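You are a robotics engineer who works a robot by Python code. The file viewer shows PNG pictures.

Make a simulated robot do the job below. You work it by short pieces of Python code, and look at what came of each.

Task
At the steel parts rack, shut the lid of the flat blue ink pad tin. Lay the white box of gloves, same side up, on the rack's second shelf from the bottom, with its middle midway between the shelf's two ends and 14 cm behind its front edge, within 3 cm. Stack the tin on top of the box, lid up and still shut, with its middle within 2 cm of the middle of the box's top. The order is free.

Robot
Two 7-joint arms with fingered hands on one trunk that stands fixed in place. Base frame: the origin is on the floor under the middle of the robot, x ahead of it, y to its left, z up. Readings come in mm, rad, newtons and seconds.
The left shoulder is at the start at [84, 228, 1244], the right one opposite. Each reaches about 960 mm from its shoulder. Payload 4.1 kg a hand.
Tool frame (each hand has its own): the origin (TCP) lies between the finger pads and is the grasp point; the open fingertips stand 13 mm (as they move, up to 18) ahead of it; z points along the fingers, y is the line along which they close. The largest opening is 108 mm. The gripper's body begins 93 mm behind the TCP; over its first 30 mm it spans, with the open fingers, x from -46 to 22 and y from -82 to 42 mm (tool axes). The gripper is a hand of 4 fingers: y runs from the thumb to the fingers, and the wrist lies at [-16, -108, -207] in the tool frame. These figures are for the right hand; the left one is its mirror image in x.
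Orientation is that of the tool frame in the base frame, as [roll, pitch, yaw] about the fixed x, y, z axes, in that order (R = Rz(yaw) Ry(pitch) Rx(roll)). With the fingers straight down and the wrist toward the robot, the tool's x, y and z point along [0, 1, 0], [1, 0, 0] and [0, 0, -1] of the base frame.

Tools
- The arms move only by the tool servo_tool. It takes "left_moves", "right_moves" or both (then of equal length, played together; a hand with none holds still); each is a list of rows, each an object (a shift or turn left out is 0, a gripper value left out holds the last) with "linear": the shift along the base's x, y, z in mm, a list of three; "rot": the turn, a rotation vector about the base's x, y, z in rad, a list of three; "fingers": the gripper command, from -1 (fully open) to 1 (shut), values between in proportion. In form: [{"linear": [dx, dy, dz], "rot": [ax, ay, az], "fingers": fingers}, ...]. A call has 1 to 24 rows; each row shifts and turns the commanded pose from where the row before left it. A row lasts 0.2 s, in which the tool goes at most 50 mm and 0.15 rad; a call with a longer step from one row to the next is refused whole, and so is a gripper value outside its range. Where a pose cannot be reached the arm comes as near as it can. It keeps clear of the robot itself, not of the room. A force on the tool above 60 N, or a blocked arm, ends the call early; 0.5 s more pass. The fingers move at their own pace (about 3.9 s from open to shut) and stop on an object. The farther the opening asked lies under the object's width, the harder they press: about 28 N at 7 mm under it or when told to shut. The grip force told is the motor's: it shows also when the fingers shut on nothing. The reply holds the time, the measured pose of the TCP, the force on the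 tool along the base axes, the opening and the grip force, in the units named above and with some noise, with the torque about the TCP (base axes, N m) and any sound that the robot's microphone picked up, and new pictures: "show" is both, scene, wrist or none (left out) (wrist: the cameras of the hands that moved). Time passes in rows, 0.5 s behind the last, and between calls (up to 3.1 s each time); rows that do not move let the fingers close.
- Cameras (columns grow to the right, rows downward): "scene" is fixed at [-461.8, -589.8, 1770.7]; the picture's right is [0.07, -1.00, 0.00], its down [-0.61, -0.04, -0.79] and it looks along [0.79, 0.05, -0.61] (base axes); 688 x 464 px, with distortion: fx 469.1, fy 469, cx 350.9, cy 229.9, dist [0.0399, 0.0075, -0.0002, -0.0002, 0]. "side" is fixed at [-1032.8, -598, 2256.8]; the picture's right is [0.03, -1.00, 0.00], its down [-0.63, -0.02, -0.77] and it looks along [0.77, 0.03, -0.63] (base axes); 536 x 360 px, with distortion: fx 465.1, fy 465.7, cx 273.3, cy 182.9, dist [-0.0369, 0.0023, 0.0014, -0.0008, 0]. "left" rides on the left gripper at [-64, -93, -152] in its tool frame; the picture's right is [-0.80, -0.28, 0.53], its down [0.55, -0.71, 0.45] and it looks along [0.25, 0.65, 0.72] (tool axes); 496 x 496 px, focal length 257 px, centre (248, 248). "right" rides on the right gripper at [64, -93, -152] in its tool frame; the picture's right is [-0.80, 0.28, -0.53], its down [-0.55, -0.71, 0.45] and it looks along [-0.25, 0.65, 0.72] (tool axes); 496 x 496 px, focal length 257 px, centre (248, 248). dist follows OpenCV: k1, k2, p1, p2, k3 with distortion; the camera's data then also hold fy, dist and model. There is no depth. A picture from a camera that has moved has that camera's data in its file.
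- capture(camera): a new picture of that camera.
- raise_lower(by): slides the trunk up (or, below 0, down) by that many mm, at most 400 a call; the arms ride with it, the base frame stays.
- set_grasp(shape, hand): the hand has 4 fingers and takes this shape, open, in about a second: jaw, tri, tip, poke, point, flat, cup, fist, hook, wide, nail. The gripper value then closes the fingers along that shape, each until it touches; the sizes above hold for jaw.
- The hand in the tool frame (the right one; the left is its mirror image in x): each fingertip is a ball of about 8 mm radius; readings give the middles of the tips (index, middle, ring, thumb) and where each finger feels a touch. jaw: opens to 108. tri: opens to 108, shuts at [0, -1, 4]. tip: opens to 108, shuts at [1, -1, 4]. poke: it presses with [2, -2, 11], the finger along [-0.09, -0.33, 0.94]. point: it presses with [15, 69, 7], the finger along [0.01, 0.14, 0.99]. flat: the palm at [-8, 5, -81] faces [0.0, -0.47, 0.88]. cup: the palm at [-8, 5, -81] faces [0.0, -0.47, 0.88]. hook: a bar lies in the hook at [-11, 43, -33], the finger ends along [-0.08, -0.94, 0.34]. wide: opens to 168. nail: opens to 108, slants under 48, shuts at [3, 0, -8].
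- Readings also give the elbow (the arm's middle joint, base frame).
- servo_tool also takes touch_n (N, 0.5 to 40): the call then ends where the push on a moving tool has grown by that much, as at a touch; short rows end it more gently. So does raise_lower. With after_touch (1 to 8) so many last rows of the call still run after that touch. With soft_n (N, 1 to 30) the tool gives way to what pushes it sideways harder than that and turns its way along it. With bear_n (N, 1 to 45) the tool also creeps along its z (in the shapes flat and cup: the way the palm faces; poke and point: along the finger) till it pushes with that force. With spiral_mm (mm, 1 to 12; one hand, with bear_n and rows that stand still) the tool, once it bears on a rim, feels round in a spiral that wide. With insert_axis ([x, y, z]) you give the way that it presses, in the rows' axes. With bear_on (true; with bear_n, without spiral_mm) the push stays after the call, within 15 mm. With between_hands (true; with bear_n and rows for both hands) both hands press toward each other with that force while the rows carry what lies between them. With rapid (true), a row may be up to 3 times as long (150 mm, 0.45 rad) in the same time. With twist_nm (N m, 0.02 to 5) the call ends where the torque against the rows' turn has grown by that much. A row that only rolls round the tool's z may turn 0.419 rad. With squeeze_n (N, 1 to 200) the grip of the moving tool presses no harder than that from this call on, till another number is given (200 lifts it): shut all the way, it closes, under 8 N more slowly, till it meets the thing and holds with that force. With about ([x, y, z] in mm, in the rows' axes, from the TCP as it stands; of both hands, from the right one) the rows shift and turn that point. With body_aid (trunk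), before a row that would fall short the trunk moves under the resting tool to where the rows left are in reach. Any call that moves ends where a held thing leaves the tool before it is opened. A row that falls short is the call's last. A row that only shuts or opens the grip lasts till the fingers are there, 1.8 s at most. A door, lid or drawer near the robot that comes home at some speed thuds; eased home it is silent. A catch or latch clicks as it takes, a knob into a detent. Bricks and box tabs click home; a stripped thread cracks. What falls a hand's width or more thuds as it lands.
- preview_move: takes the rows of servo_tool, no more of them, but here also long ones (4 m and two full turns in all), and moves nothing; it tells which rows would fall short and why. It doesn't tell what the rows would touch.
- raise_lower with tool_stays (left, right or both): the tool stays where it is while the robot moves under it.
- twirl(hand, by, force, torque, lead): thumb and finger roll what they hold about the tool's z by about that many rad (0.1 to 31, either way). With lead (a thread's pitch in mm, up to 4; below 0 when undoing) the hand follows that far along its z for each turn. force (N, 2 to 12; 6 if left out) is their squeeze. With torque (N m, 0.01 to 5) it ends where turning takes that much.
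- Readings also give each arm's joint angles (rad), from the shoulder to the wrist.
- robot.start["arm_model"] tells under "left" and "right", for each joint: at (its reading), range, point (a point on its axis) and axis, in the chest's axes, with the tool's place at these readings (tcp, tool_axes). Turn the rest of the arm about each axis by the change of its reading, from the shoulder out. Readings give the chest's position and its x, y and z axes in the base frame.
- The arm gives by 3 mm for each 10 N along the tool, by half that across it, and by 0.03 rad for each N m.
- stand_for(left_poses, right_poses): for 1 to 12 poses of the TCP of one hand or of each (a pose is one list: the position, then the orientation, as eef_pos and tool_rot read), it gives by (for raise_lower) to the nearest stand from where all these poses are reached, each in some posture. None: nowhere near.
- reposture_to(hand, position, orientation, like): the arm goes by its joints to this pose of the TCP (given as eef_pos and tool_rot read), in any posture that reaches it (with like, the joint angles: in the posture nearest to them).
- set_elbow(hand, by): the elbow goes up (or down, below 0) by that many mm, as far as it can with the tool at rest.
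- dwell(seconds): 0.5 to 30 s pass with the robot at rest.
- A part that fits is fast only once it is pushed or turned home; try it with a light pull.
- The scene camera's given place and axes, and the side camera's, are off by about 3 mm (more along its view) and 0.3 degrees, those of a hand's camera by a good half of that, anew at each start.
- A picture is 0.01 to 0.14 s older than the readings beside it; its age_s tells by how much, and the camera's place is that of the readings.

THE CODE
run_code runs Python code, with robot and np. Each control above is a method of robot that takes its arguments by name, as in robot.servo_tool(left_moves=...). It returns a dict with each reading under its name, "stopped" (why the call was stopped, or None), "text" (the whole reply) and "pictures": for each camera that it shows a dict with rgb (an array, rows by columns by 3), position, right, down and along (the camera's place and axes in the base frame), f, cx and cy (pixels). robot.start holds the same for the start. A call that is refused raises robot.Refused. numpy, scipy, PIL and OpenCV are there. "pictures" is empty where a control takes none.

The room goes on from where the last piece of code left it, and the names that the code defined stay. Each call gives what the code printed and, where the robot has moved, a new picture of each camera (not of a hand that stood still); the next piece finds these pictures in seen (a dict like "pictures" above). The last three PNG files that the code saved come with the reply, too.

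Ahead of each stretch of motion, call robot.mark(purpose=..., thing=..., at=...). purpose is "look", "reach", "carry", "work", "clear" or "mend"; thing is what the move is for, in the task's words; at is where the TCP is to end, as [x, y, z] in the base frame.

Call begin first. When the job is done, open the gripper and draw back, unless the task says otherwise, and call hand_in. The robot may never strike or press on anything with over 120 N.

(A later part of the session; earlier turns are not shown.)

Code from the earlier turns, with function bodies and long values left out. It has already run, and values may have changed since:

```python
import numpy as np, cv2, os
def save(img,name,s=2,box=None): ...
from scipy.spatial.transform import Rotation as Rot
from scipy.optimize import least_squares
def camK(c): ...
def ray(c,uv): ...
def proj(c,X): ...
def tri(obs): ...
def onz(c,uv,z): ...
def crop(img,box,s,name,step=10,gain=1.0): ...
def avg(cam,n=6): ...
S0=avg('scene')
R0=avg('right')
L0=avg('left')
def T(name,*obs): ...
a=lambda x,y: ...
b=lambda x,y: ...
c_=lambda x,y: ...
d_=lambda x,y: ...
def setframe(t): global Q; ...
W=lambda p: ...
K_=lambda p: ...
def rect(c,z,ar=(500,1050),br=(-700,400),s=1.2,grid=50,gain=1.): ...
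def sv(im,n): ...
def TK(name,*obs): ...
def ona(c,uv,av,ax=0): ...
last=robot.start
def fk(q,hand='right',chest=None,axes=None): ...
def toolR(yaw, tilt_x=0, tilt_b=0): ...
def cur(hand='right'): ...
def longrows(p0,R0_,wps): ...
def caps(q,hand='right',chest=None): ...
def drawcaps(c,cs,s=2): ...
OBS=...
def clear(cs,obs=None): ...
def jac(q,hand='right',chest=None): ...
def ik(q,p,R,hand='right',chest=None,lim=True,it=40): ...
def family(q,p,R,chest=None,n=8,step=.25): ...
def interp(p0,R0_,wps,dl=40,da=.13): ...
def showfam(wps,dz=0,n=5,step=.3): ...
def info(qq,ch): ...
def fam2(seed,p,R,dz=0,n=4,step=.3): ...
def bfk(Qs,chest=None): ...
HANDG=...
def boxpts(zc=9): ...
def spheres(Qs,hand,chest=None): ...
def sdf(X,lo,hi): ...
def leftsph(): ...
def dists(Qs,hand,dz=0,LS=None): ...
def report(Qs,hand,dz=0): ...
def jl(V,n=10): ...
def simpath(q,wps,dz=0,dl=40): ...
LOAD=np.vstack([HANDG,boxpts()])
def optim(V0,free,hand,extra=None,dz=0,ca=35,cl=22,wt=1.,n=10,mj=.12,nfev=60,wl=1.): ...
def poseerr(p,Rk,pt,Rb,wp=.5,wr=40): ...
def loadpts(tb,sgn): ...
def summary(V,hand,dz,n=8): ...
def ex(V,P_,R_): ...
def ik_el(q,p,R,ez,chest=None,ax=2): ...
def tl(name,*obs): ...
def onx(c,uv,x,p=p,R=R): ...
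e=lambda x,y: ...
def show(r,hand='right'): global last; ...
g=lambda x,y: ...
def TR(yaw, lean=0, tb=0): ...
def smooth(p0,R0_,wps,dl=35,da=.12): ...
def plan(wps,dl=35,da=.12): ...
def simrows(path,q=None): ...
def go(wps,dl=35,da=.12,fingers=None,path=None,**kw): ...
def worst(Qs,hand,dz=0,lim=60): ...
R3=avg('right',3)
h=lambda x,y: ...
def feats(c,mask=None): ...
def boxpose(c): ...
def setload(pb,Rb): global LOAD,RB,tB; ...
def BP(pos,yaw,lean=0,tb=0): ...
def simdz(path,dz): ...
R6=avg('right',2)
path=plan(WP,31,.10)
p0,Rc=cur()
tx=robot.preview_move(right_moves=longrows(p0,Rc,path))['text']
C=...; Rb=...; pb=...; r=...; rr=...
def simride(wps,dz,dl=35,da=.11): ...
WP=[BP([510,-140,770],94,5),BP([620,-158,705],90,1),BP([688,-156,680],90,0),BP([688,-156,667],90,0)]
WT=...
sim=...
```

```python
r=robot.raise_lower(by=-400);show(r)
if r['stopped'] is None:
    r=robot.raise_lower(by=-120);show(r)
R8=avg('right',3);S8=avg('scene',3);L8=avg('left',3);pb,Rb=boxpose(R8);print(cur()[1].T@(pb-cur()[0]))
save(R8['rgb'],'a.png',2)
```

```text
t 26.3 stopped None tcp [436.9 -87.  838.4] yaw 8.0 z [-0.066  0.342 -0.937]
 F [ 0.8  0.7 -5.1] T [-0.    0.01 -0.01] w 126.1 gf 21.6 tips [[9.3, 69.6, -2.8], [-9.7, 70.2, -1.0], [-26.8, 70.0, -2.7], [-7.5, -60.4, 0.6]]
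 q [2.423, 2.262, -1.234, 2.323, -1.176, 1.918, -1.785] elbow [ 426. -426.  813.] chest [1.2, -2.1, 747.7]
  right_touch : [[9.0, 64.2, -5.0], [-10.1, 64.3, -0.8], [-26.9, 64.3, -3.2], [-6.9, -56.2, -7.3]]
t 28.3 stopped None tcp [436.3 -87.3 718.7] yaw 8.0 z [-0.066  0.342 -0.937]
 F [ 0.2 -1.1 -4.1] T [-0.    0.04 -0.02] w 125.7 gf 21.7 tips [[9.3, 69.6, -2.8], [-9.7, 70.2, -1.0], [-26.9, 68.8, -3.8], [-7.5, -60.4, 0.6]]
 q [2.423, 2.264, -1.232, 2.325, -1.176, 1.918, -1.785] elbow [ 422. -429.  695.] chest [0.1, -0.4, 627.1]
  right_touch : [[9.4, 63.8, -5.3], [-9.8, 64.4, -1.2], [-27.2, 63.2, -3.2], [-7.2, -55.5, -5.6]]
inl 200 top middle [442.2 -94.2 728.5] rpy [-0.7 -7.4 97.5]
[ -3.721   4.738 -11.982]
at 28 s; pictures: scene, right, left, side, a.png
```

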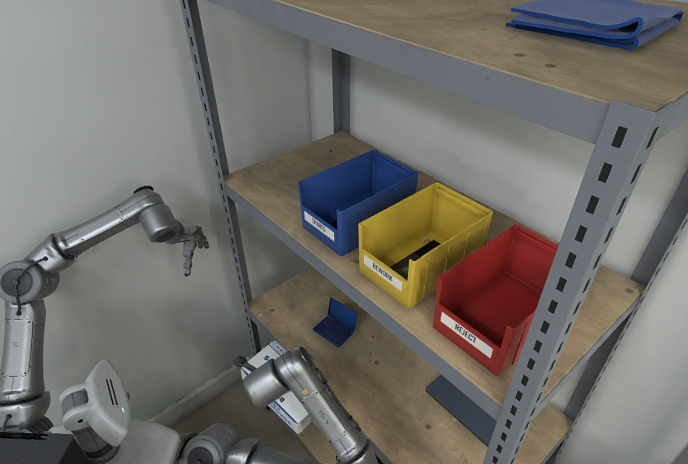

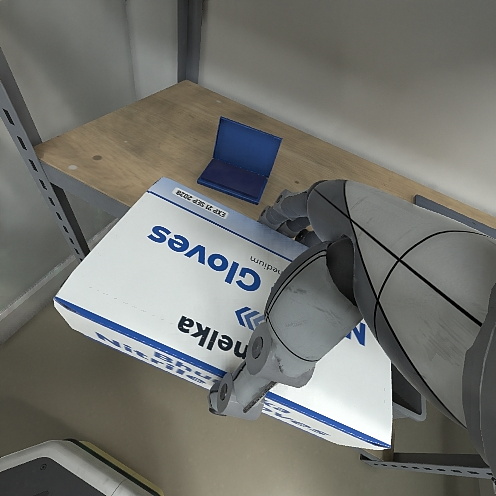

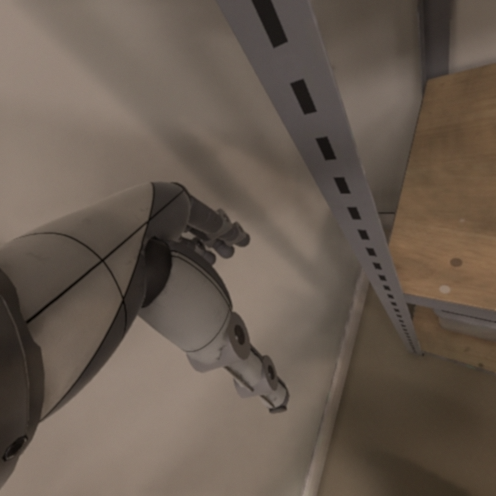

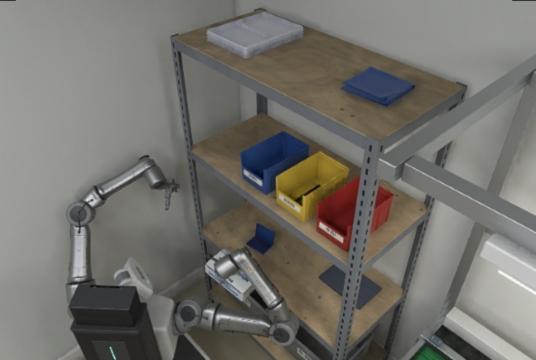

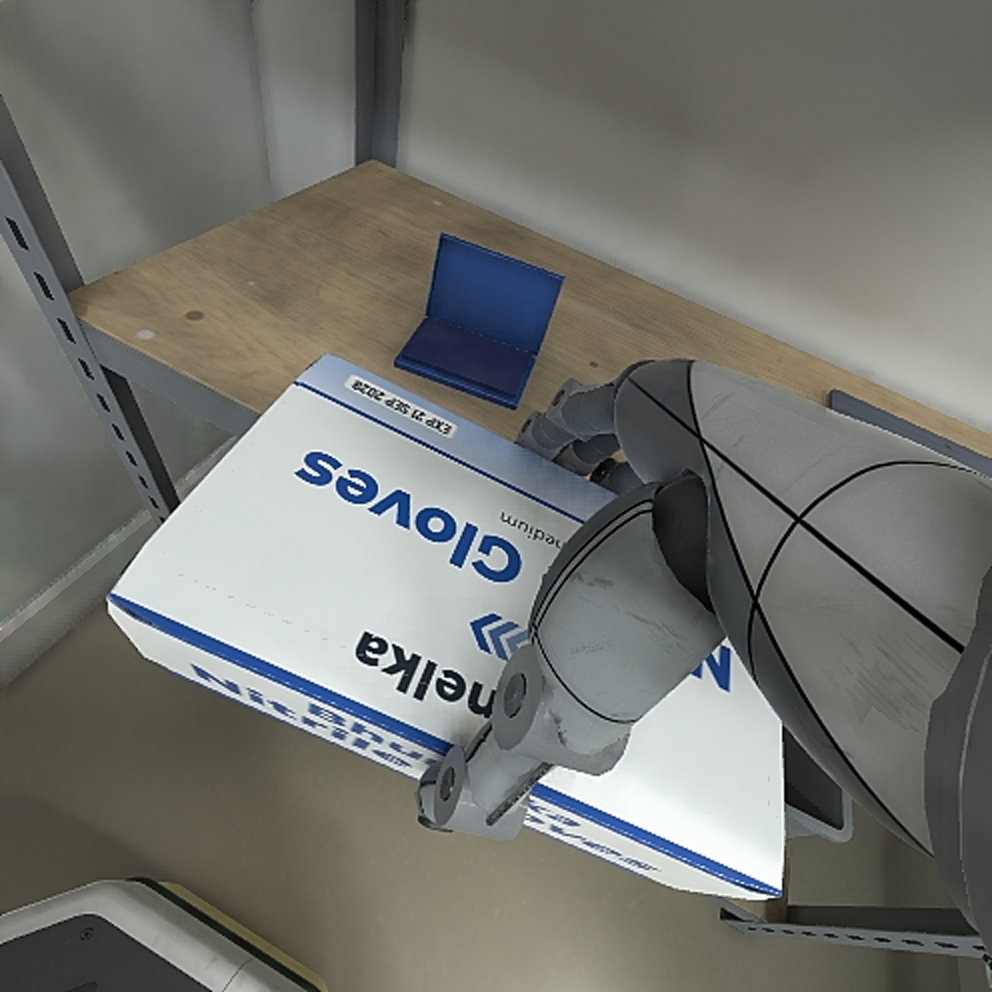

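```python
TK('k1',(S0,a(216,540)),(R0,b(239,537)),(L0,c_(469,1131)),(R8,h(193,315)),(L8,(456,262)))
TK('k1 hand only',(R0,b(239,537)),(R8,h(193,315)),(L8,(456,262)))
TK('knot',(S0,(372.3,336)),(R0,(218,349.3)),(R8,h(593,365)))
TK('corner',(R8,h(372,159)),(L8,(428,79)))
crop(R8['rgb'],(185,105,300,215),9,'a.png')
sv(np.hstack([rect(R8,599,(500,1020),(-150,360),1.5,50),rect(L8,599,(500,1020),(150,360),1.5,50)]),'b.png')
D8=avg('side',4)
sv(np.vstack([rect(S8,1094,(500,1020),(-680,380),1.2,50),rect(D8,1094,(500,1020),(-680,380),1.2,50)]),'c.png')
print(K_(onz(R3,h(531,69),1094)))
```

```text
k1 [603.9 237.3 596.7] [ 1.6  0.3  0.2 -0.4  0.2  0.8  0.3 -0.7 -0.5  0.7]
k1 hand only [604.  237.  596.4] [ 0.2 -0.3  0.6 -0.5 -0.2  0.7]
knot [777.1 -63.5 598.1] [ 0.5  0.3 -0.7 -0.1 -0.  -0.3]
corner [989.1 321.1 595.1] [ 0.7 -0.6 -0.1  0.6]
[ 989.756 -616.495 1094.   ]
at 28 s; pictures: a.png, b.png, c.png
```

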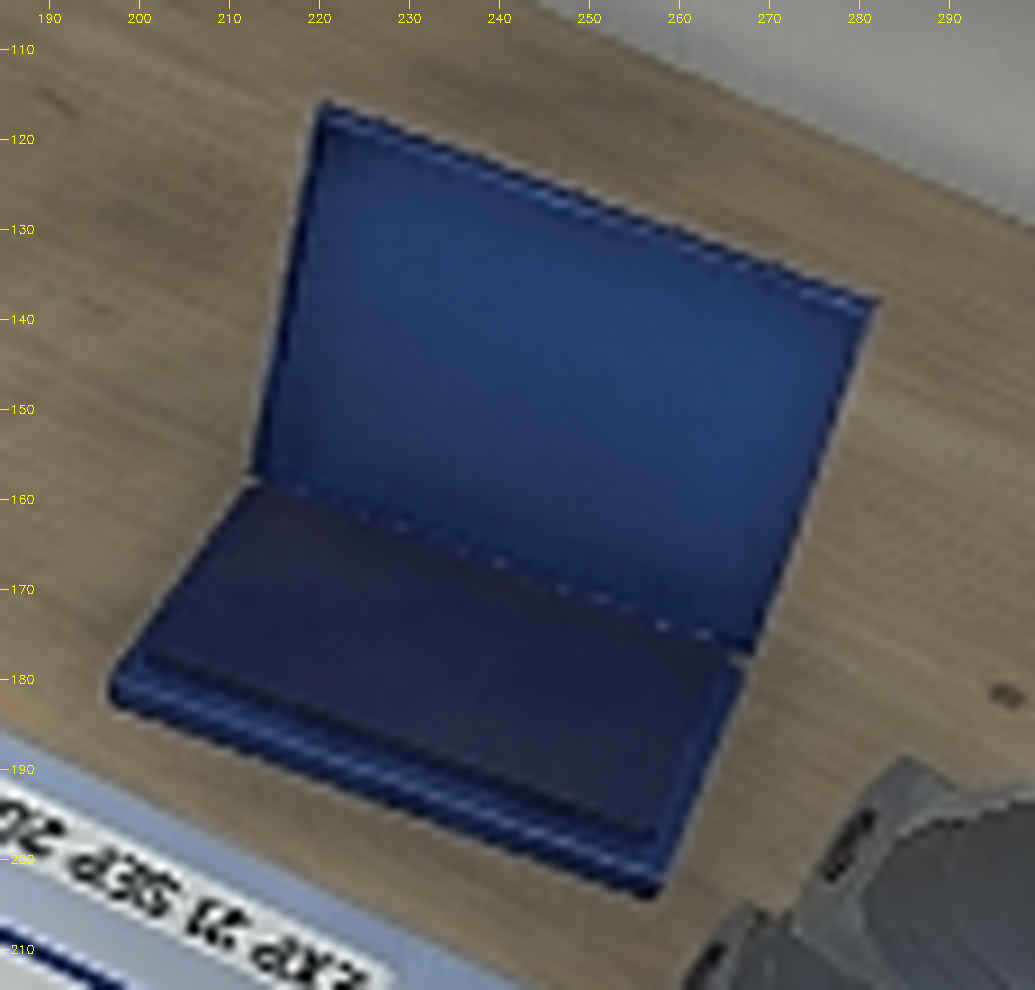

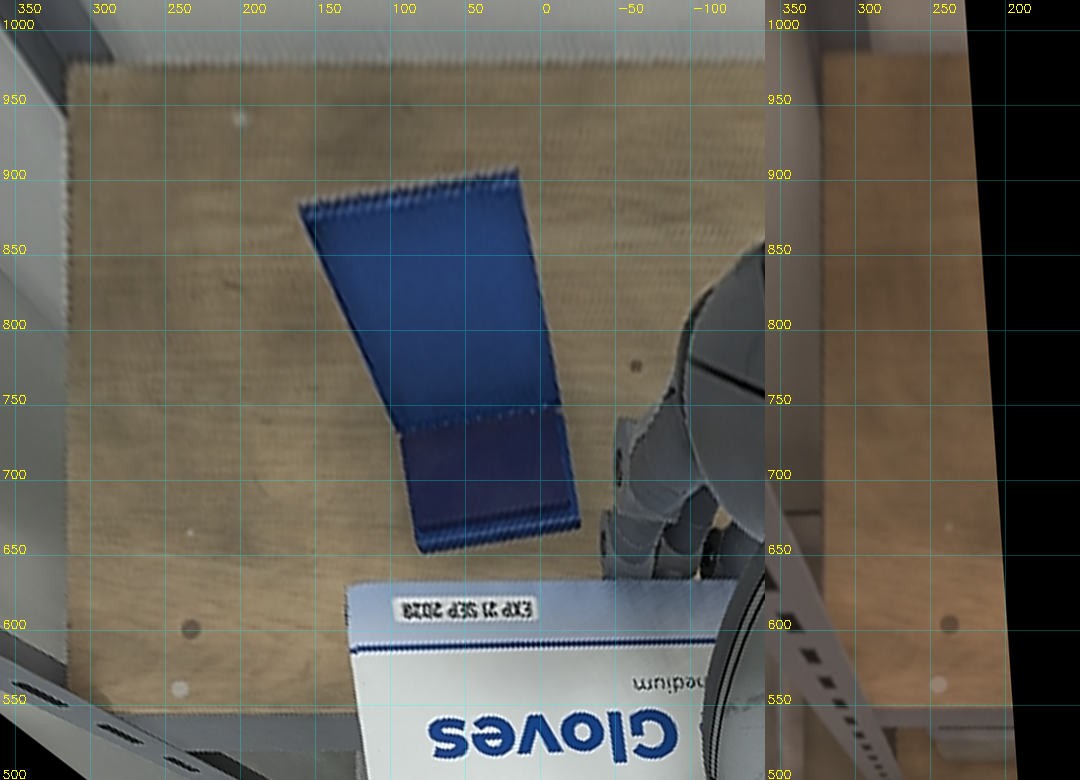

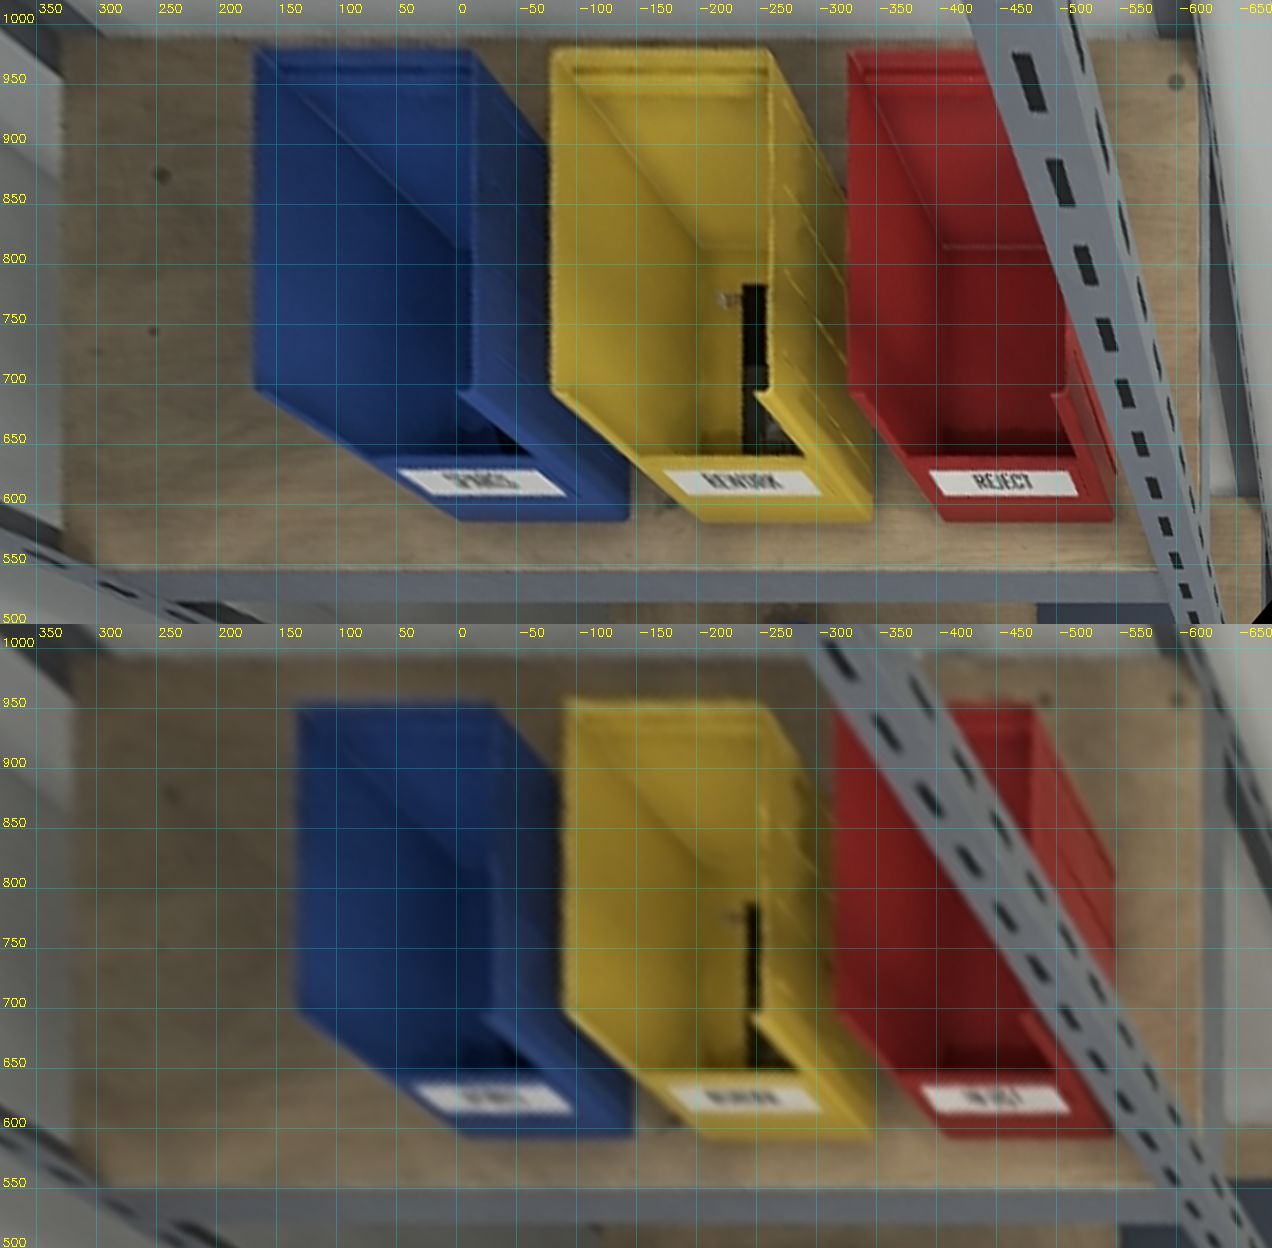

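```python
setload(pb,Rb);OBS['s2']=([546,-624,550],[995,326,597])
WP=[BP([520,-145,715],93,4),BP([620,-157,695],90,1),BP([688,-153,673],90,0)]
path=plan(WP,28,.08);sim=simrows(path);report(sim,LOAD);worst(sim,LOAD)
p0,Rc=cur();tx=robot.preview_move(right_moves=longrows(p0,Rc,path))['text'];print(tx)
if tx.startswith('every'):
    r=go(None,path=path)
    R9=avg('right',3);pb,Rb=boxpose(R9);setload(pb,Rb)
```

```text
[ -3.721   4.738 -11.982]
[ 2.42  2.26 -1.23  2.33 -1.18  1.92 -1.78] tcp [431. -89. 720.] el [ 420. -428.  692.] yaw 7 tilt 20  elbow-s2 73 load-s2 63
[ 2.41  2.32 -1.27  2.28 -1.24  1.93 -1.89] tcp [ 456. -105.  715.] el [ 410. -435.  677.] yaw 6 tilt 19  elbow-s2 71 load-s2 51
[ 2.4   2.36 -1.3   2.24 -1.3   1.94 -1.98] tcp [ 477. -122.  712.] el [ 401. -440.  665.] yaw 5 tilt 18  elbow-s2 73 load-s2 47
[ 2.39  2.38 -1.34  2.2  -1.37  1.93 -2.06] tcp [ 501. -134.  707.] el [ 395. -443.  658.] yaw 4 tilt 17  elbow-s2 76 load-s2 44
[ 2.37  2.39 -1.38  2.15 -1.43  1.9  -2.12] tcp [ 527. -141.  702.] el [ 393. -444.  657.] yaw 2 tilt 16  elbow-s2 78 load-s2 41
[ 2.35  2.39 -1.43  2.11 -1.49  1.87 -2.17] tcp [ 553. -145.  698.] el [ 393. -444.  659.] yaw 1 tilt 15  elbow-s2 79 load-tin 31
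[ 2.34  2.38 -1.48  2.06 -1.54  1.83 -2.22] tcp [ 579. -149.  692.] el [ 394. -443.  662.] yaw 0 tilt 14  hand-s2 77 load-tin 16
[ 2.32  2.37 -1.52  2.01 -1.58  1.78 -2.26] tcp [ 606. -150.  687.] el [ 398. -442.  667.] yaw 0 tilt 14  hand-s2 72 load-tin 19
[ 2.31  2.35 -1.58  1.96 -1.61  1.72 -2.29] tcp [ 632. -150.  680.] el [ 402. -439.  672.] yaw 0 tilt 13  hand-s2 65 load-tin 19
[ 2.3   2.33 -1.63  1.9  -1.64  1.66 -2.33] tcp [ 658. -149.  671.] el [ 407. -436.  677.] yaw 0 tilt 13  hand-s2 57 load-s2 16
[ 2.29  2.3  -1.69  1.85 -1.66  1.6  -2.35] tcp [ 683. -147.  662.] el [ 414. -432.  684.] yaw 0 tilt 13  hand-s2 48 load-s2 7
[(7, 'load', 's2', 'row 10'), (16, 'load', 'tin', 'row 6'), (48, 'hand', 's2', 'row 10')]
margins [0.54 0.17 0.87 0.19 1.21 0.07 0.65]
every row is in reach
right fingertips at the last pose, as now bent (base frame): [[435.0, -630.0, 664.0], [423.0, -644.0, 658.0], [410.0, -655.0, 657.0], [331.0, -550.0, 662.0]]
10 rows
t 31.6 stopped None tcp [ 683.6 -145.3  660.5] yaw 0.6 z [-0.033  0.224 -0.974]
 F [ 0.6 -0.1 -4.7] T [0.03 0.   0.01] w 125.5 gf 22.2 tips [[8.8, 68.5, -2.7], [-9.4, 68.7, -0.1], [-26.8, 69.0, -3.9], [-6.7, -61.2, 0.4]]
 q [2.143, 2.302, -1.593, 1.861, -1.607, 1.546, -2.351] elbow [ 407. -436.  698.] chest [0.4, -0.8, 626.9]
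  right_touch : [[9.2, 62.7, -5.0], [-9.1, 64.1, -0.9], [-26.5, 64.6, -3.6], [-6.3, -57.2, -8.3]]
  right joints allow a turn about the tool's z of : [0.873, -0.524]
inl 179 top middle [ 688.2 -152.1  673.8] rpy [ 0.  -0.1 90.3]
[ -3.696   4.122 -14.637]
at 32 s; pictures: scene, right, side
```

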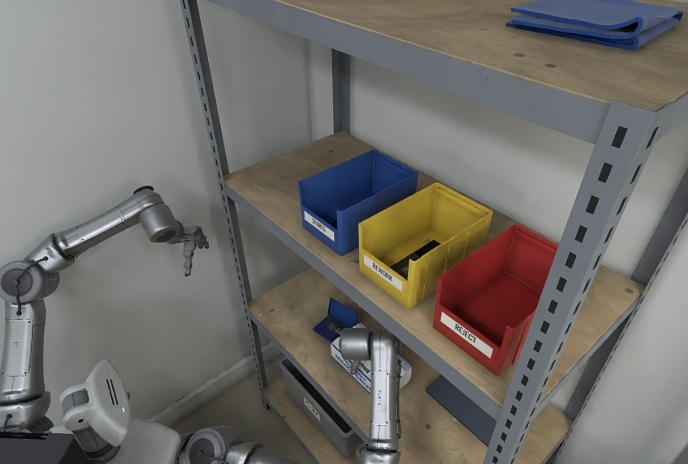

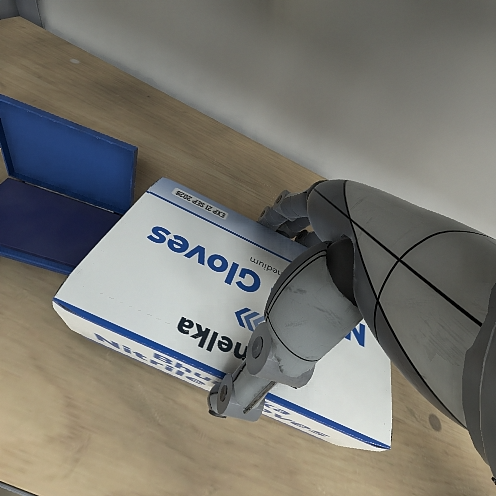

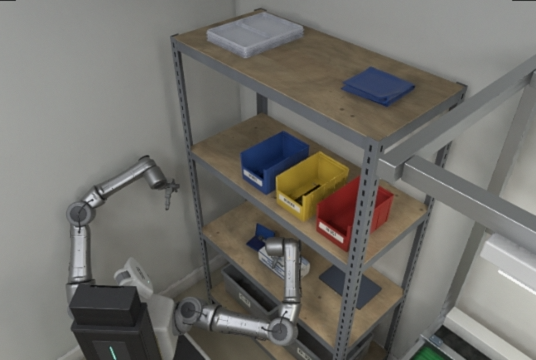

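```python
r=robot.servo_tool(right_moves=[dict(linear=[0,0,-d]) for d in(3.5,3,2,1.5,1.5,1.5,1.5)],touch_n=3.5);show(r)
R10=avg('right',3);pb,Rb=boxpose(R10)
crop(R9['rgb'],(0,80,160,290),6,'a.png',10,1.3)
```

```text
t 33.6 stopped stopped in row 7 (right hand): the force on the tool changed by as much as was asked; the commanded pose now lies on the row's line, as far along as the tool got tcp [ 684.5 -146.1  651.3] yaw 0.6 z [-0.033  0.224 -0.974]
 F [-0.8  0.8 -4.3] T [0.04 0.02 0.  ] w 125.6 gf 22.4 tips [[8.8, 68.5, -2.7], [-9.4, 68.7, -0.1], [-26.8, 69.0, -3.9], [-6.7, -61.2, 0.4]]
 q [2.128, 2.316, -1.609, 1.876, -1.609, 1.52, -2.347] elbow [ 400. -437.  695.] chest [0.3, -0.8, 626.8]
  right_touch : [[9.2, 63.2, -4.9], [-10.0, 63.4, -1.4], [-27.4, 64.2, -3.3], [-7.0, -57.2, -9.1]]
  right joints allow a turn about the tool's z of : [1.047, -0.524]
  stopped in row 7 (right hand) : the force on the tool changed by as much as was asked; the commanded pose now lies on the row's line, as far along as the tool got
inl 182 top middle [ 688.  -152.8  663.5] rpy [ 0.1 -0.  90.4]
at 34 s; pictures: scene, right, side, a.png
```

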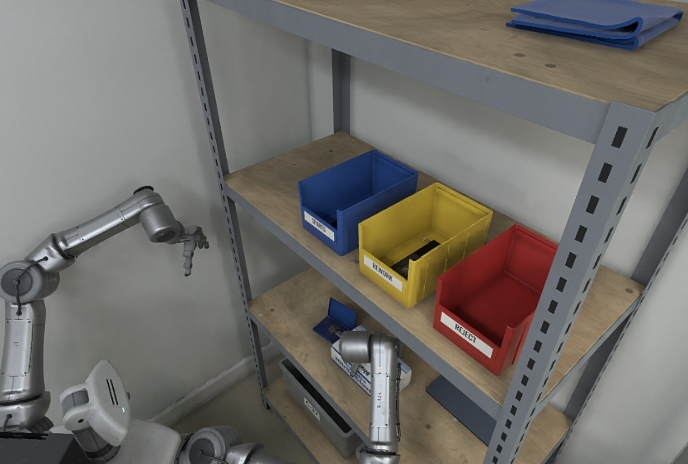

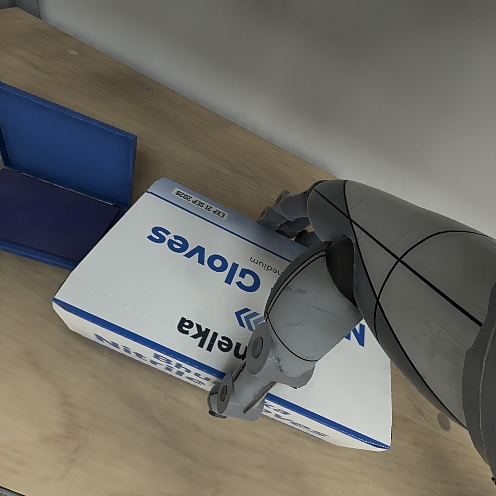

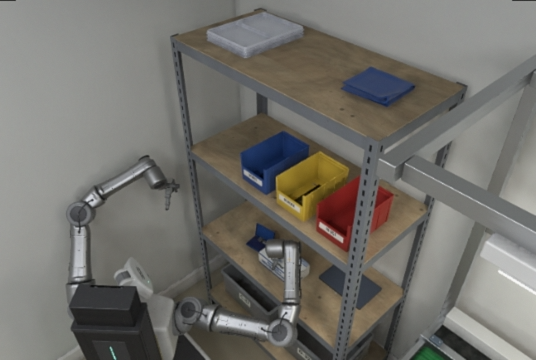

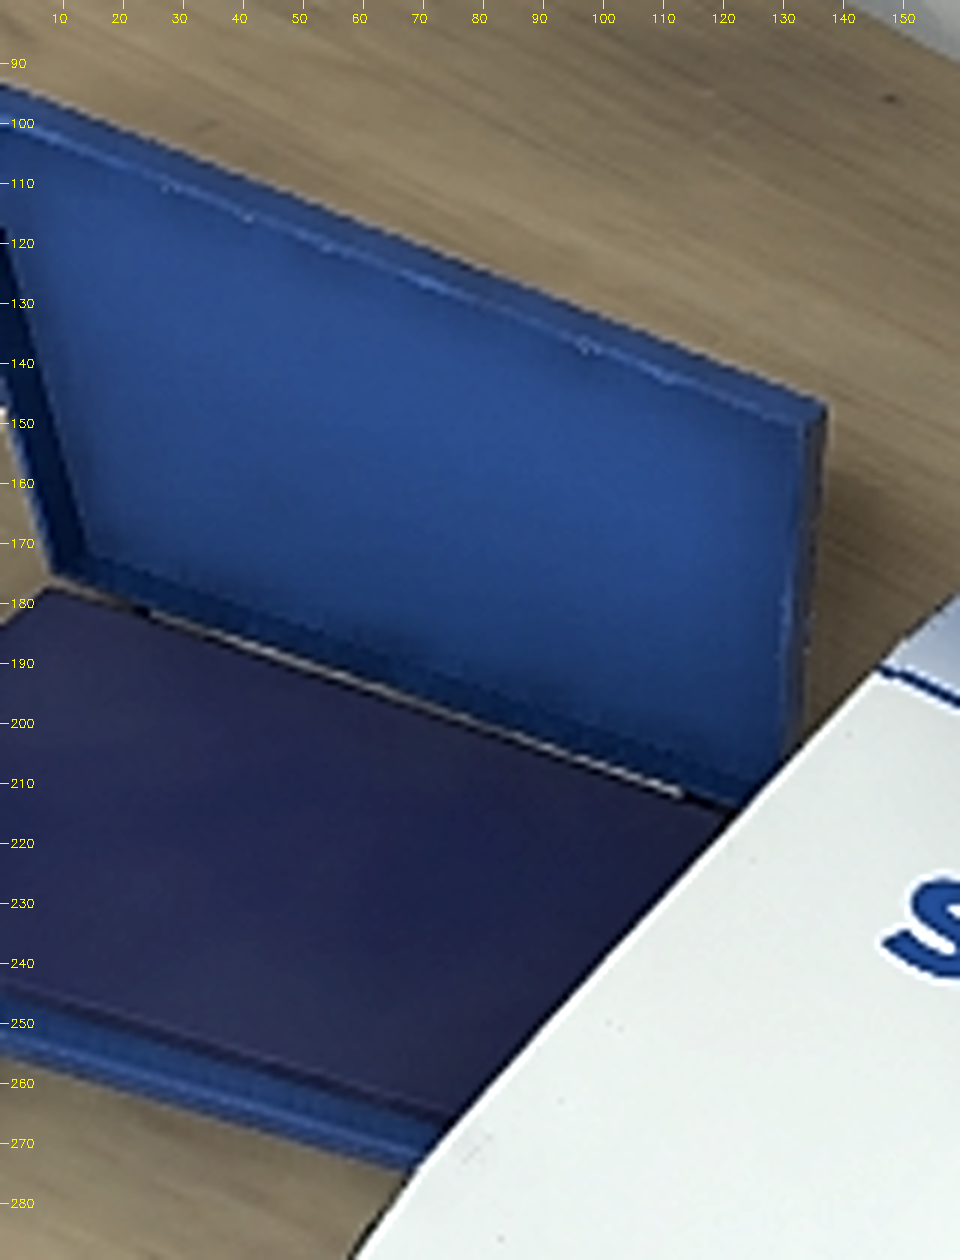

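```python
def tinpts(x):
    ha,hb,hz,yw,L,D,ang,t,z0=x
    u=np.array([np.cos(yw),np.sin(yw),0]);v=np.array([-np.sin(yw),np.cos(yw),0]);z=np.array([0,0,1.]);H=np.array([ha,hb,hz])
    l=-u*np.cos(ang)+z*np.sin(ang);n=u*np.sin(ang)+z*np.cos(ang);o={}
    for s,k in((1,'L'),(-1,'R')):
        E=H+v*s*L/2
        o['H'+k]=E;o['T'+k+'o']=E+l*D+n*t;o['T'+k+'i']=E+l*D;o['F'+k+'t']=E-u*D-z*.7;o['F'+k+'b']=E-u*D+z*(z0-hz)
    return o
ob=[(R8,'TLo',(220.3,115.5)),(R8,'TRo',(282.5,137.7)),(R8,'HL',(212.3,158)),(R8,'HR',(268,178)),(R8,'FLb',(196.7,183)),(R8,'FRb',(257.3,204.7)),(R8,'FRt',(258.3,201.3)),(R8,'FLt',(196.7,179.7)),
(R9,'TRo',(137.3,146.7)),(R9,'TRi',(133.3,150.7)),(R9,'HL',(8,176)),
(R0,'FLb',(174.5,322)),(R0,'FRb',(188,350)),(R0,'HL',(192,313)),(R0,'HR',(205.3,339.7)),
(S0,'FLb',(312.3,330)),(S0,'FRb',(337.7,347.3)),(S0,'TLo',(330.8,296.5)),(S0,'TRo',(357.3,313))]
f=lambda x:np.r_[np.concatenate([(proj(c,W(tinpts(x)[k]))[0]-uv)*(.5 if c is S0 else 1) for c,k,uv in ob]),(x[8]-596.5)*.5]
rs=least_squares(f,[727,36,606,.17,107,72,1.85,6,597]);TX=rs.x;print(TX,np.degrees(TX[[3,6]]),rs.fun.round(1))
for k,v in tinpts(TX).items():print(k,v.round(1))
```

```text
[734.157  38.356 603.423   0.161 109.673  72.116   1.788   7.454 595.977] [  9.249 102.438] [ 1.1 -0.4 -0.1 -0.4 -0.1 -0.7  0.2 -0.2 -0.3 -0.3  0.3  0.3  0.3  0.8
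 -0.  -0.2 -0.5  0.6 -0.2 -0.3 -0.3  1.   0.3 -0.7  0.3 -0.2  0.6 -0.7
  0.5 -0.4  0.8 -0.1  1.1  0.2  1.  -0.   1.1 -0.1 -0.3]
HL [725.3  92.5 603.4]
TLo [747.9  96.1 672.2]
TLi [740.7  95.  673.8]
FLt [654.2  80.9 602.7]
FLb [654.2  80.9 596. ]
HR [743.  -15.8 603.4]
TRo [765.5 -12.1 672.2]
TRi [758.3 -13.3 673.8]
FRt [671.8 -27.4 602.7]
FRb [671.8 -27.4 596. ]
at 34 s; pictures: none, as the robot has not moved
```

```python
fw=lambda w:1-2*w/168
p0,Rc=cur()
robot.mark(purpose='clear',thing='white box of gloves',at=(p0+[0,0,35]).round().tolist())
r=robot.servo_tool(right_moves=[dict(linear=[0,0,-1]),dict(fingers=fw(142))]);show(r)
Rq=avg('right',2);pb,Rb=boxpose(Rq)
```

```text
t 35.3 stopped None tcp [ 683.3 -147.9  648.9] yaw 0.7 z [-0.032  0.224 -0.974]
 F [ 0.3 -0.8  1. ] T [ 0.01  0.02 -0.02] w 140.9 gf 0.1 tips [[8.9, 80.5, -9.3], [-8.6, 78.3, -6.6], [-27.2, 78.6, -11.1], [-8.3, -77.0, -6.0]]
 q [2.126, 2.32, -1.611, 1.88, -1.611, 1.515, -2.347] elbow [ 401. -441.  696.] chest [0.2, -0.6, 626.9]
  right joints allow a turn about the tool's z of : [1.047, -0.524]
inl 181 top middle [ 685.8 -152.7  662.5] rpy [-0.3  0.  90.3]
at 35 s; pictures: scene, right, side
```

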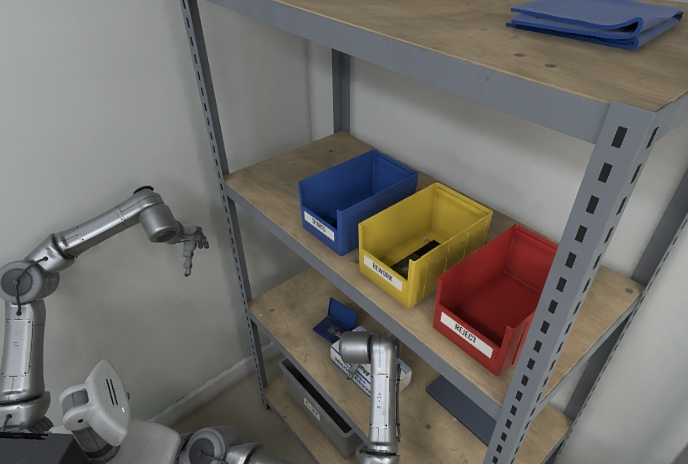

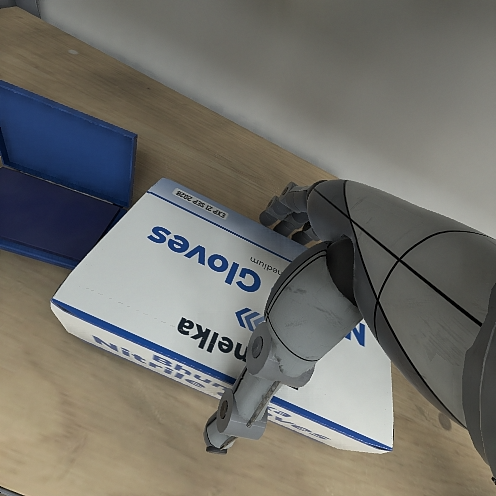

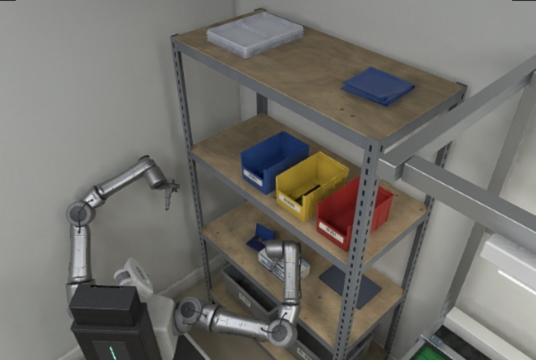

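```python
OBS['box']=([626,-258,597],[746,-47,664]);OBS['tin']=([650,-30,597],[768,97,678])
HANDJ=np.array([[-7,-61,2,9],[-6,-52,-20,11],[-7,-42,-50,16],[9,61,4,9],[-10,61,4,9],[-28,62,0,9],[12,48,-45,12],[-34,48,-45,12],[-13,0,-105,40],[-14,-45,-135,42],[64,-96,-158,20],[30,-90,-160,15]],float)
def RT(yaw,lean=6,tx=0): return Rot.from_euler('z',yaw,degrees=True).as_matrix()@Q@Rot.from_euler('y',tx,degrees=True).as_matrix()@Q.T@TR(0,lean,0)
robot.mark(purpose='reach',thing='lid of the flat blue ink pad tin',at=W([713,44,668]).round().tolist())
WP=[(W([685,-138,684]),TR(1,11,-1)),(W([700,-60,702]),RT(5,8)),(W([713,44,698]),RT(9.3,6))]
path=plan(WP,36,.1);sim=simrows(path);report(sim,HANDJ);worst(sim[1:],HANDJ)
r=go(None,path=path,fingers=lambda i,n:fw(142) if i<2 else fw(104))
R11=avg('right',3);S11=avg('scene',3)
crop(R11['rgb'],(120,180,400,460),4,'a.png',20,1.3)
```

```text
[ 2.13  2.32 -1.61  1.88 -1.61  1.52 -2.35] tcp [ 678. -148.  652.] el [ 397. -441.  694.] yaw 0 tilt 13  hand-box -16
[ 2.13  2.25 -1.56  1.83 -1.62  1.57 -2.36] tcp [ 685. -141.  680.] el [ 414. -429.  710.] yaw 1 tilt 11  hand-box 0
[ 2.13  2.17 -1.55  1.81 -1.62  1.59 -2.33] tcp [ 690. -114.  695.] el [ 435. -413.  729.] yaw 2 tilt 9  hand-box 16
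[ 2.13  2.09 -1.56  1.79 -1.62  1.58 -2.3 ] tcp [696. -83. 701.] el [ 453. -395.  746.] yaw 3 tilt 8  hand-box 24
[ 2.12  2.01 -1.57  1.77 -1.63  1.56 -2.27] tcp [701. -51. 702.] el [ 470. -376.  761.] yaw 5 tilt 7  hand-tin 13
[ 2.11  1.93 -1.59  1.75 -1.63  1.54 -2.24] tcp [706. -20. 702.] el [ 485. -355.  775.] yaw 6 tilt 7  hand-tin 9
[ 2.1   1.86 -1.6   1.73 -1.63  1.51 -2.21] tcp [710.  12. 701.] el [ 499. -333.  788.] yaw 8 tilt 6  hand-tin 8
[ 2.08  1.78 -1.61  1.7  -1.62  1.48 -2.18] tcp [713.  44. 698.] el [ 512. -310.  799.] yaw 9 tilt 5  hand-tin 7
[(0, 'hand', 'box', 'row 0'), (7, 'hand', 'tin', 'row 6'), (59, 'wrist', 's3', 'row 5')]
margins [0.84 0.31 0.96 0.68 1.24 0.41 0.64]
7 rows
t 37.2 stopped None tcp [714.2  44.5 699.5] yaw 9.2 z [-0.02   0.104 -0.994]
 F [ 0.6 -0.3  0.4] T [-0.01 -0.03 -0.07] w 104.5 gf 0.0 tips [[9.1, 59.1, 5.6], [-9.9, 60.2, 4.0], [-28.9, 60.3, 0.0], [-7.2, -60.9, 2.2]]
 q [2.065, 1.789, -1.578, 1.712, -1.623, 1.501, -2.175] elbow [ 513. -310.  798.] chest [2.2, -1.3, 627.8]
  right joints allow a turn about the tool's z of : [1.745, -0.524]
at 37 s; pictures: scene, right, side, a.png
```

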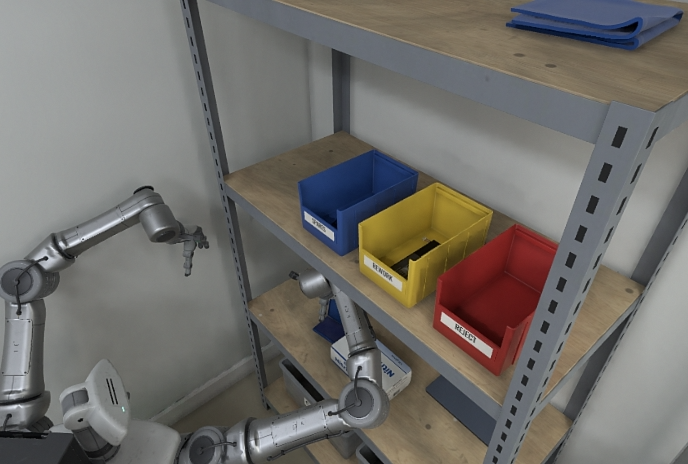

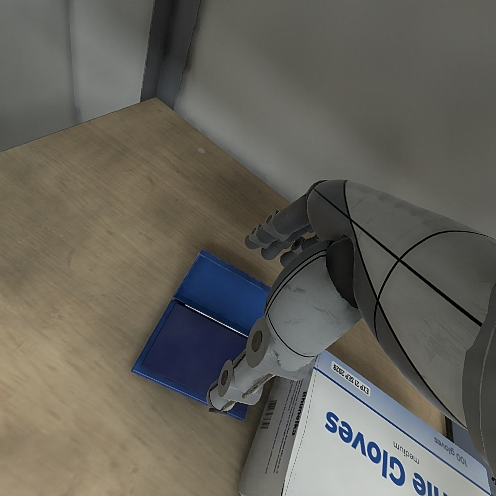

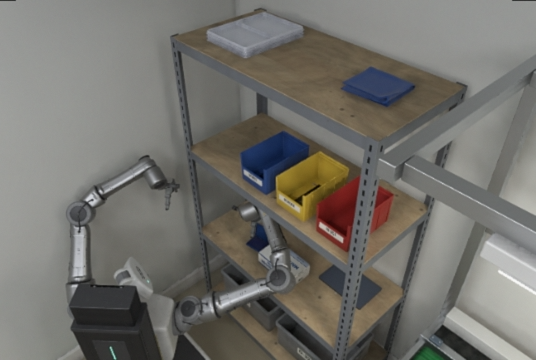

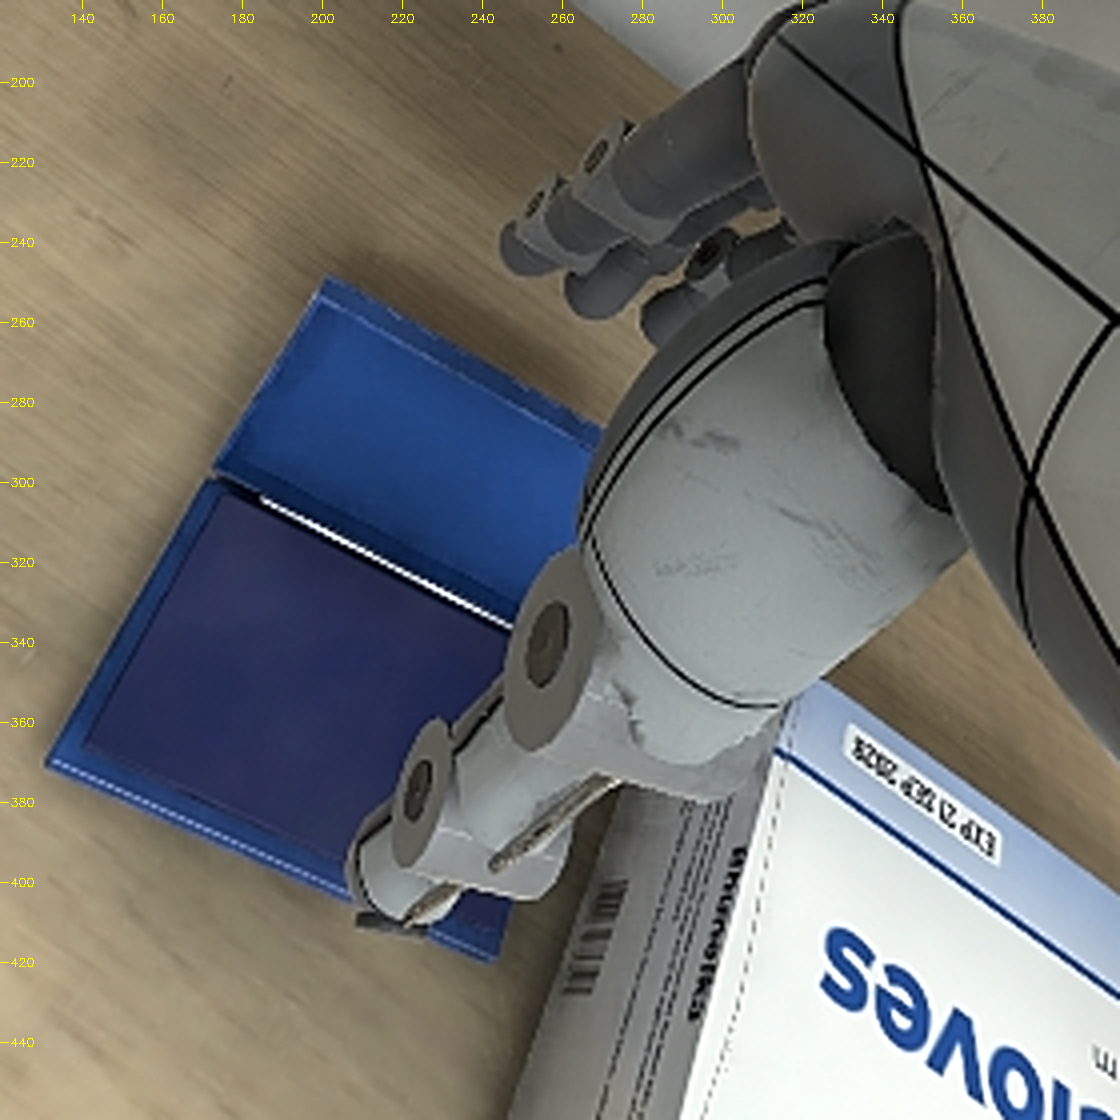

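```python
i_=lambda x,y:(120+(x+.5)/4-.5,180+(y+.5)/4-.5)
ob2=ob+[(R11,'TLo',i_(329,275)),(R11,'TLi',i_(317,293)),(R11,'HL',i_(209,474)),(R11,'FLt',i_(48,761)),(R11,'FLb',i_(45,768)),(R11,'FRt',i_(497,961))]
f=lambda x:np.r_[np.concatenate([(proj(c,W(tinpts(x)[k]))[0]-uv)*(.5 if c is S0 else 1) for c,k,uv in ob2]),(x[8]-596)*.5]
rs=least_squares(f,TX);TX=rs.x;print(TX,np.degrees(TX[[3,6]]),rs.fun.round(1))
for k,v in tinpts(TX).items():print(k,v.round(1))
p,R=cur()
for t in last['right_fingertips']:print(K_(p+R@np.array(t)))
boxpose(R11)
print('thumb IP',onx(R11,i_(419,789),3,p,R),'MCP',onx(R11,i_(546,644),8,p,R),'index DIP',onx(R11,i_(536,203),17,p,R),'PIP',onx(R11,i_(596,156),18,p,R),'tip',onx(R11,i_(530,247),9,p,R))
```

```text
[733.028  37.142 605.154   0.163 108.679  71.333   1.796   7.032 596.414] [  9.357 102.895] [ 1.7 -0.3  0.2 -0.4  0.5 -0.8  0.6 -0.5  0.5  0.   0.7  0.4  0.9  0.3
  0.8 -0.5 -0.6  0.7 -0.1 -0.3 -0.4  1.1  0.4 -0.2  0.3  0.   0.6 -0.3
  0.5 -0.2  0.9  0.1  1.1  0.2  1.1  0.1  1.  -0.1 -0.3 -0.2  0.   0.2
 -0.1 -0.2 -0.5  0.2 -0.7 -0.2 -0.9 -0.4  0.2]
HL [724.2  90.8 605.2]
TLo [746.7  94.5 673.1]
TLi [739.9  93.3 674.7]
FLt [653.8  79.2 604.5]
FLb [653.8  79.2 596.4]
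HR [741.9 -16.5 605.2]
TRo [764.3 -12.8 673.1]
TRi [757.6 -13.9 674.7]
FRt [671.5 -28.1 604.5]
FRb [671.5 -28.1 596.4]
[770.971  63.478 694.683]
[775.092  44.834 694.26 ]
[778.275  25.781 696.227]
[655.149  28.006 696.768]
numpy/linalg/_linalg.py:2431: RuntimeWarning: invalid value encountered in det
  r = _umath_linalg.det(a, signature=signature)
Traceback (most recent call last):
  File "code41", line 9, in <module>
    boxpose(R11)
    ~~~~~~~^^^^^
  File "code29", line 17, in boxpose
    print('inl',inl.sum(),'top middle',K_(pb).round(1),'rpy',Rot.from_matrix(Q.T@Rb).as_euler('xyz',degrees=True).round(1));return pb,Rb
                                                             ~~~~~~~~~~~~~~~^^^^^^^^
numpy.linalg.LinAlgError: SVD did not converge
at 37 s; pictures: none, as the robot has not moved
```

```python
Rl=RT(9.36,6);tipm=np.array([-9.9,60,4.3])
def arc(phi,r,n=14.5,TXx=None):
    x=TX if TXx is None else TXx
    ph=np.radians(phi);u=np.array([np.cos(x[3]),np.sin(x[3]),0])
    tip=x[:3]+u*(-r*np.cos(ph)+n*np.sin(ph))+np.array([0,0,r*np.sin(ph)+n*np.cos(ph)])
    return W(tip)-Rl@tipm,Rl
robot.mark(purpose='work',thing='lid of the flat blue ink pad tin',at=arc(0,57)[0].round().tolist())
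WP=[arc(112,64),arc(103,61),arc(90,60),arc(75,59),arc(60,58),arc(50,58)]
path=plan(WP[:1],14)+smooth(*WP[0],WP[1:],8)
for p_,_ in path:print(K_(p_).round(1),end=' ')
sim=simrows(path);worst(sim,HANDJ)
r=go(None,path=path)
R12=avg('right',3)
crop(R12['rgb'],(120,150,400,430),4,'a.png',20,1.3)
```

```text
[712.5  43.9 687.8] [710.9  43.3 676.1] [709.2  42.7 664.4] [702.2  41.6 666. ] [695.3  40.5 668.1] [688.5  39.3 670.2] [681.3  38.1 670.9] [674.1  37.  671.2] [667.   35.8 670.8] [660.   34.6 669.1] [653.1  33.5 667. ] [646.5  32.4 664.2] [(-27, 'hand', 'tin', 'row 12'), (52, 'hand', 'box', 'row 12'), (53, 'hand', 's2', 'row 12'), (57, 'wrist', 's3', 'row 0')]
margins [0.9  0.68 0.96 0.54 1.22 0.49 0.83]
12 rows
t 40.2 stopped None tcp [646.3  33.  665. ] yaw 9.3 z [-0.016  0.106 -0.994]
 F [0.3 0.1 0.3] T [-0.01  0.02  0.01] w 104.5 gf 0.1 tips [[8.6, 60.4, 3.5], [-9.9, 60.2, 4.0], [-28.9, 60.3, 0.0], [-7.0, -59.4, 3.9]]
 q [2.042, 1.887, -1.531, 1.984, -1.628, 1.529, -2.005] elbow [ 499. -341.  783.] chest [2.0, -1.3, 627.8]
  right joints allow a turn about the tool's z of : [2.269, -0.698]
  heard : thud
at 40 s; pictures: scene, right, side, a.png
```

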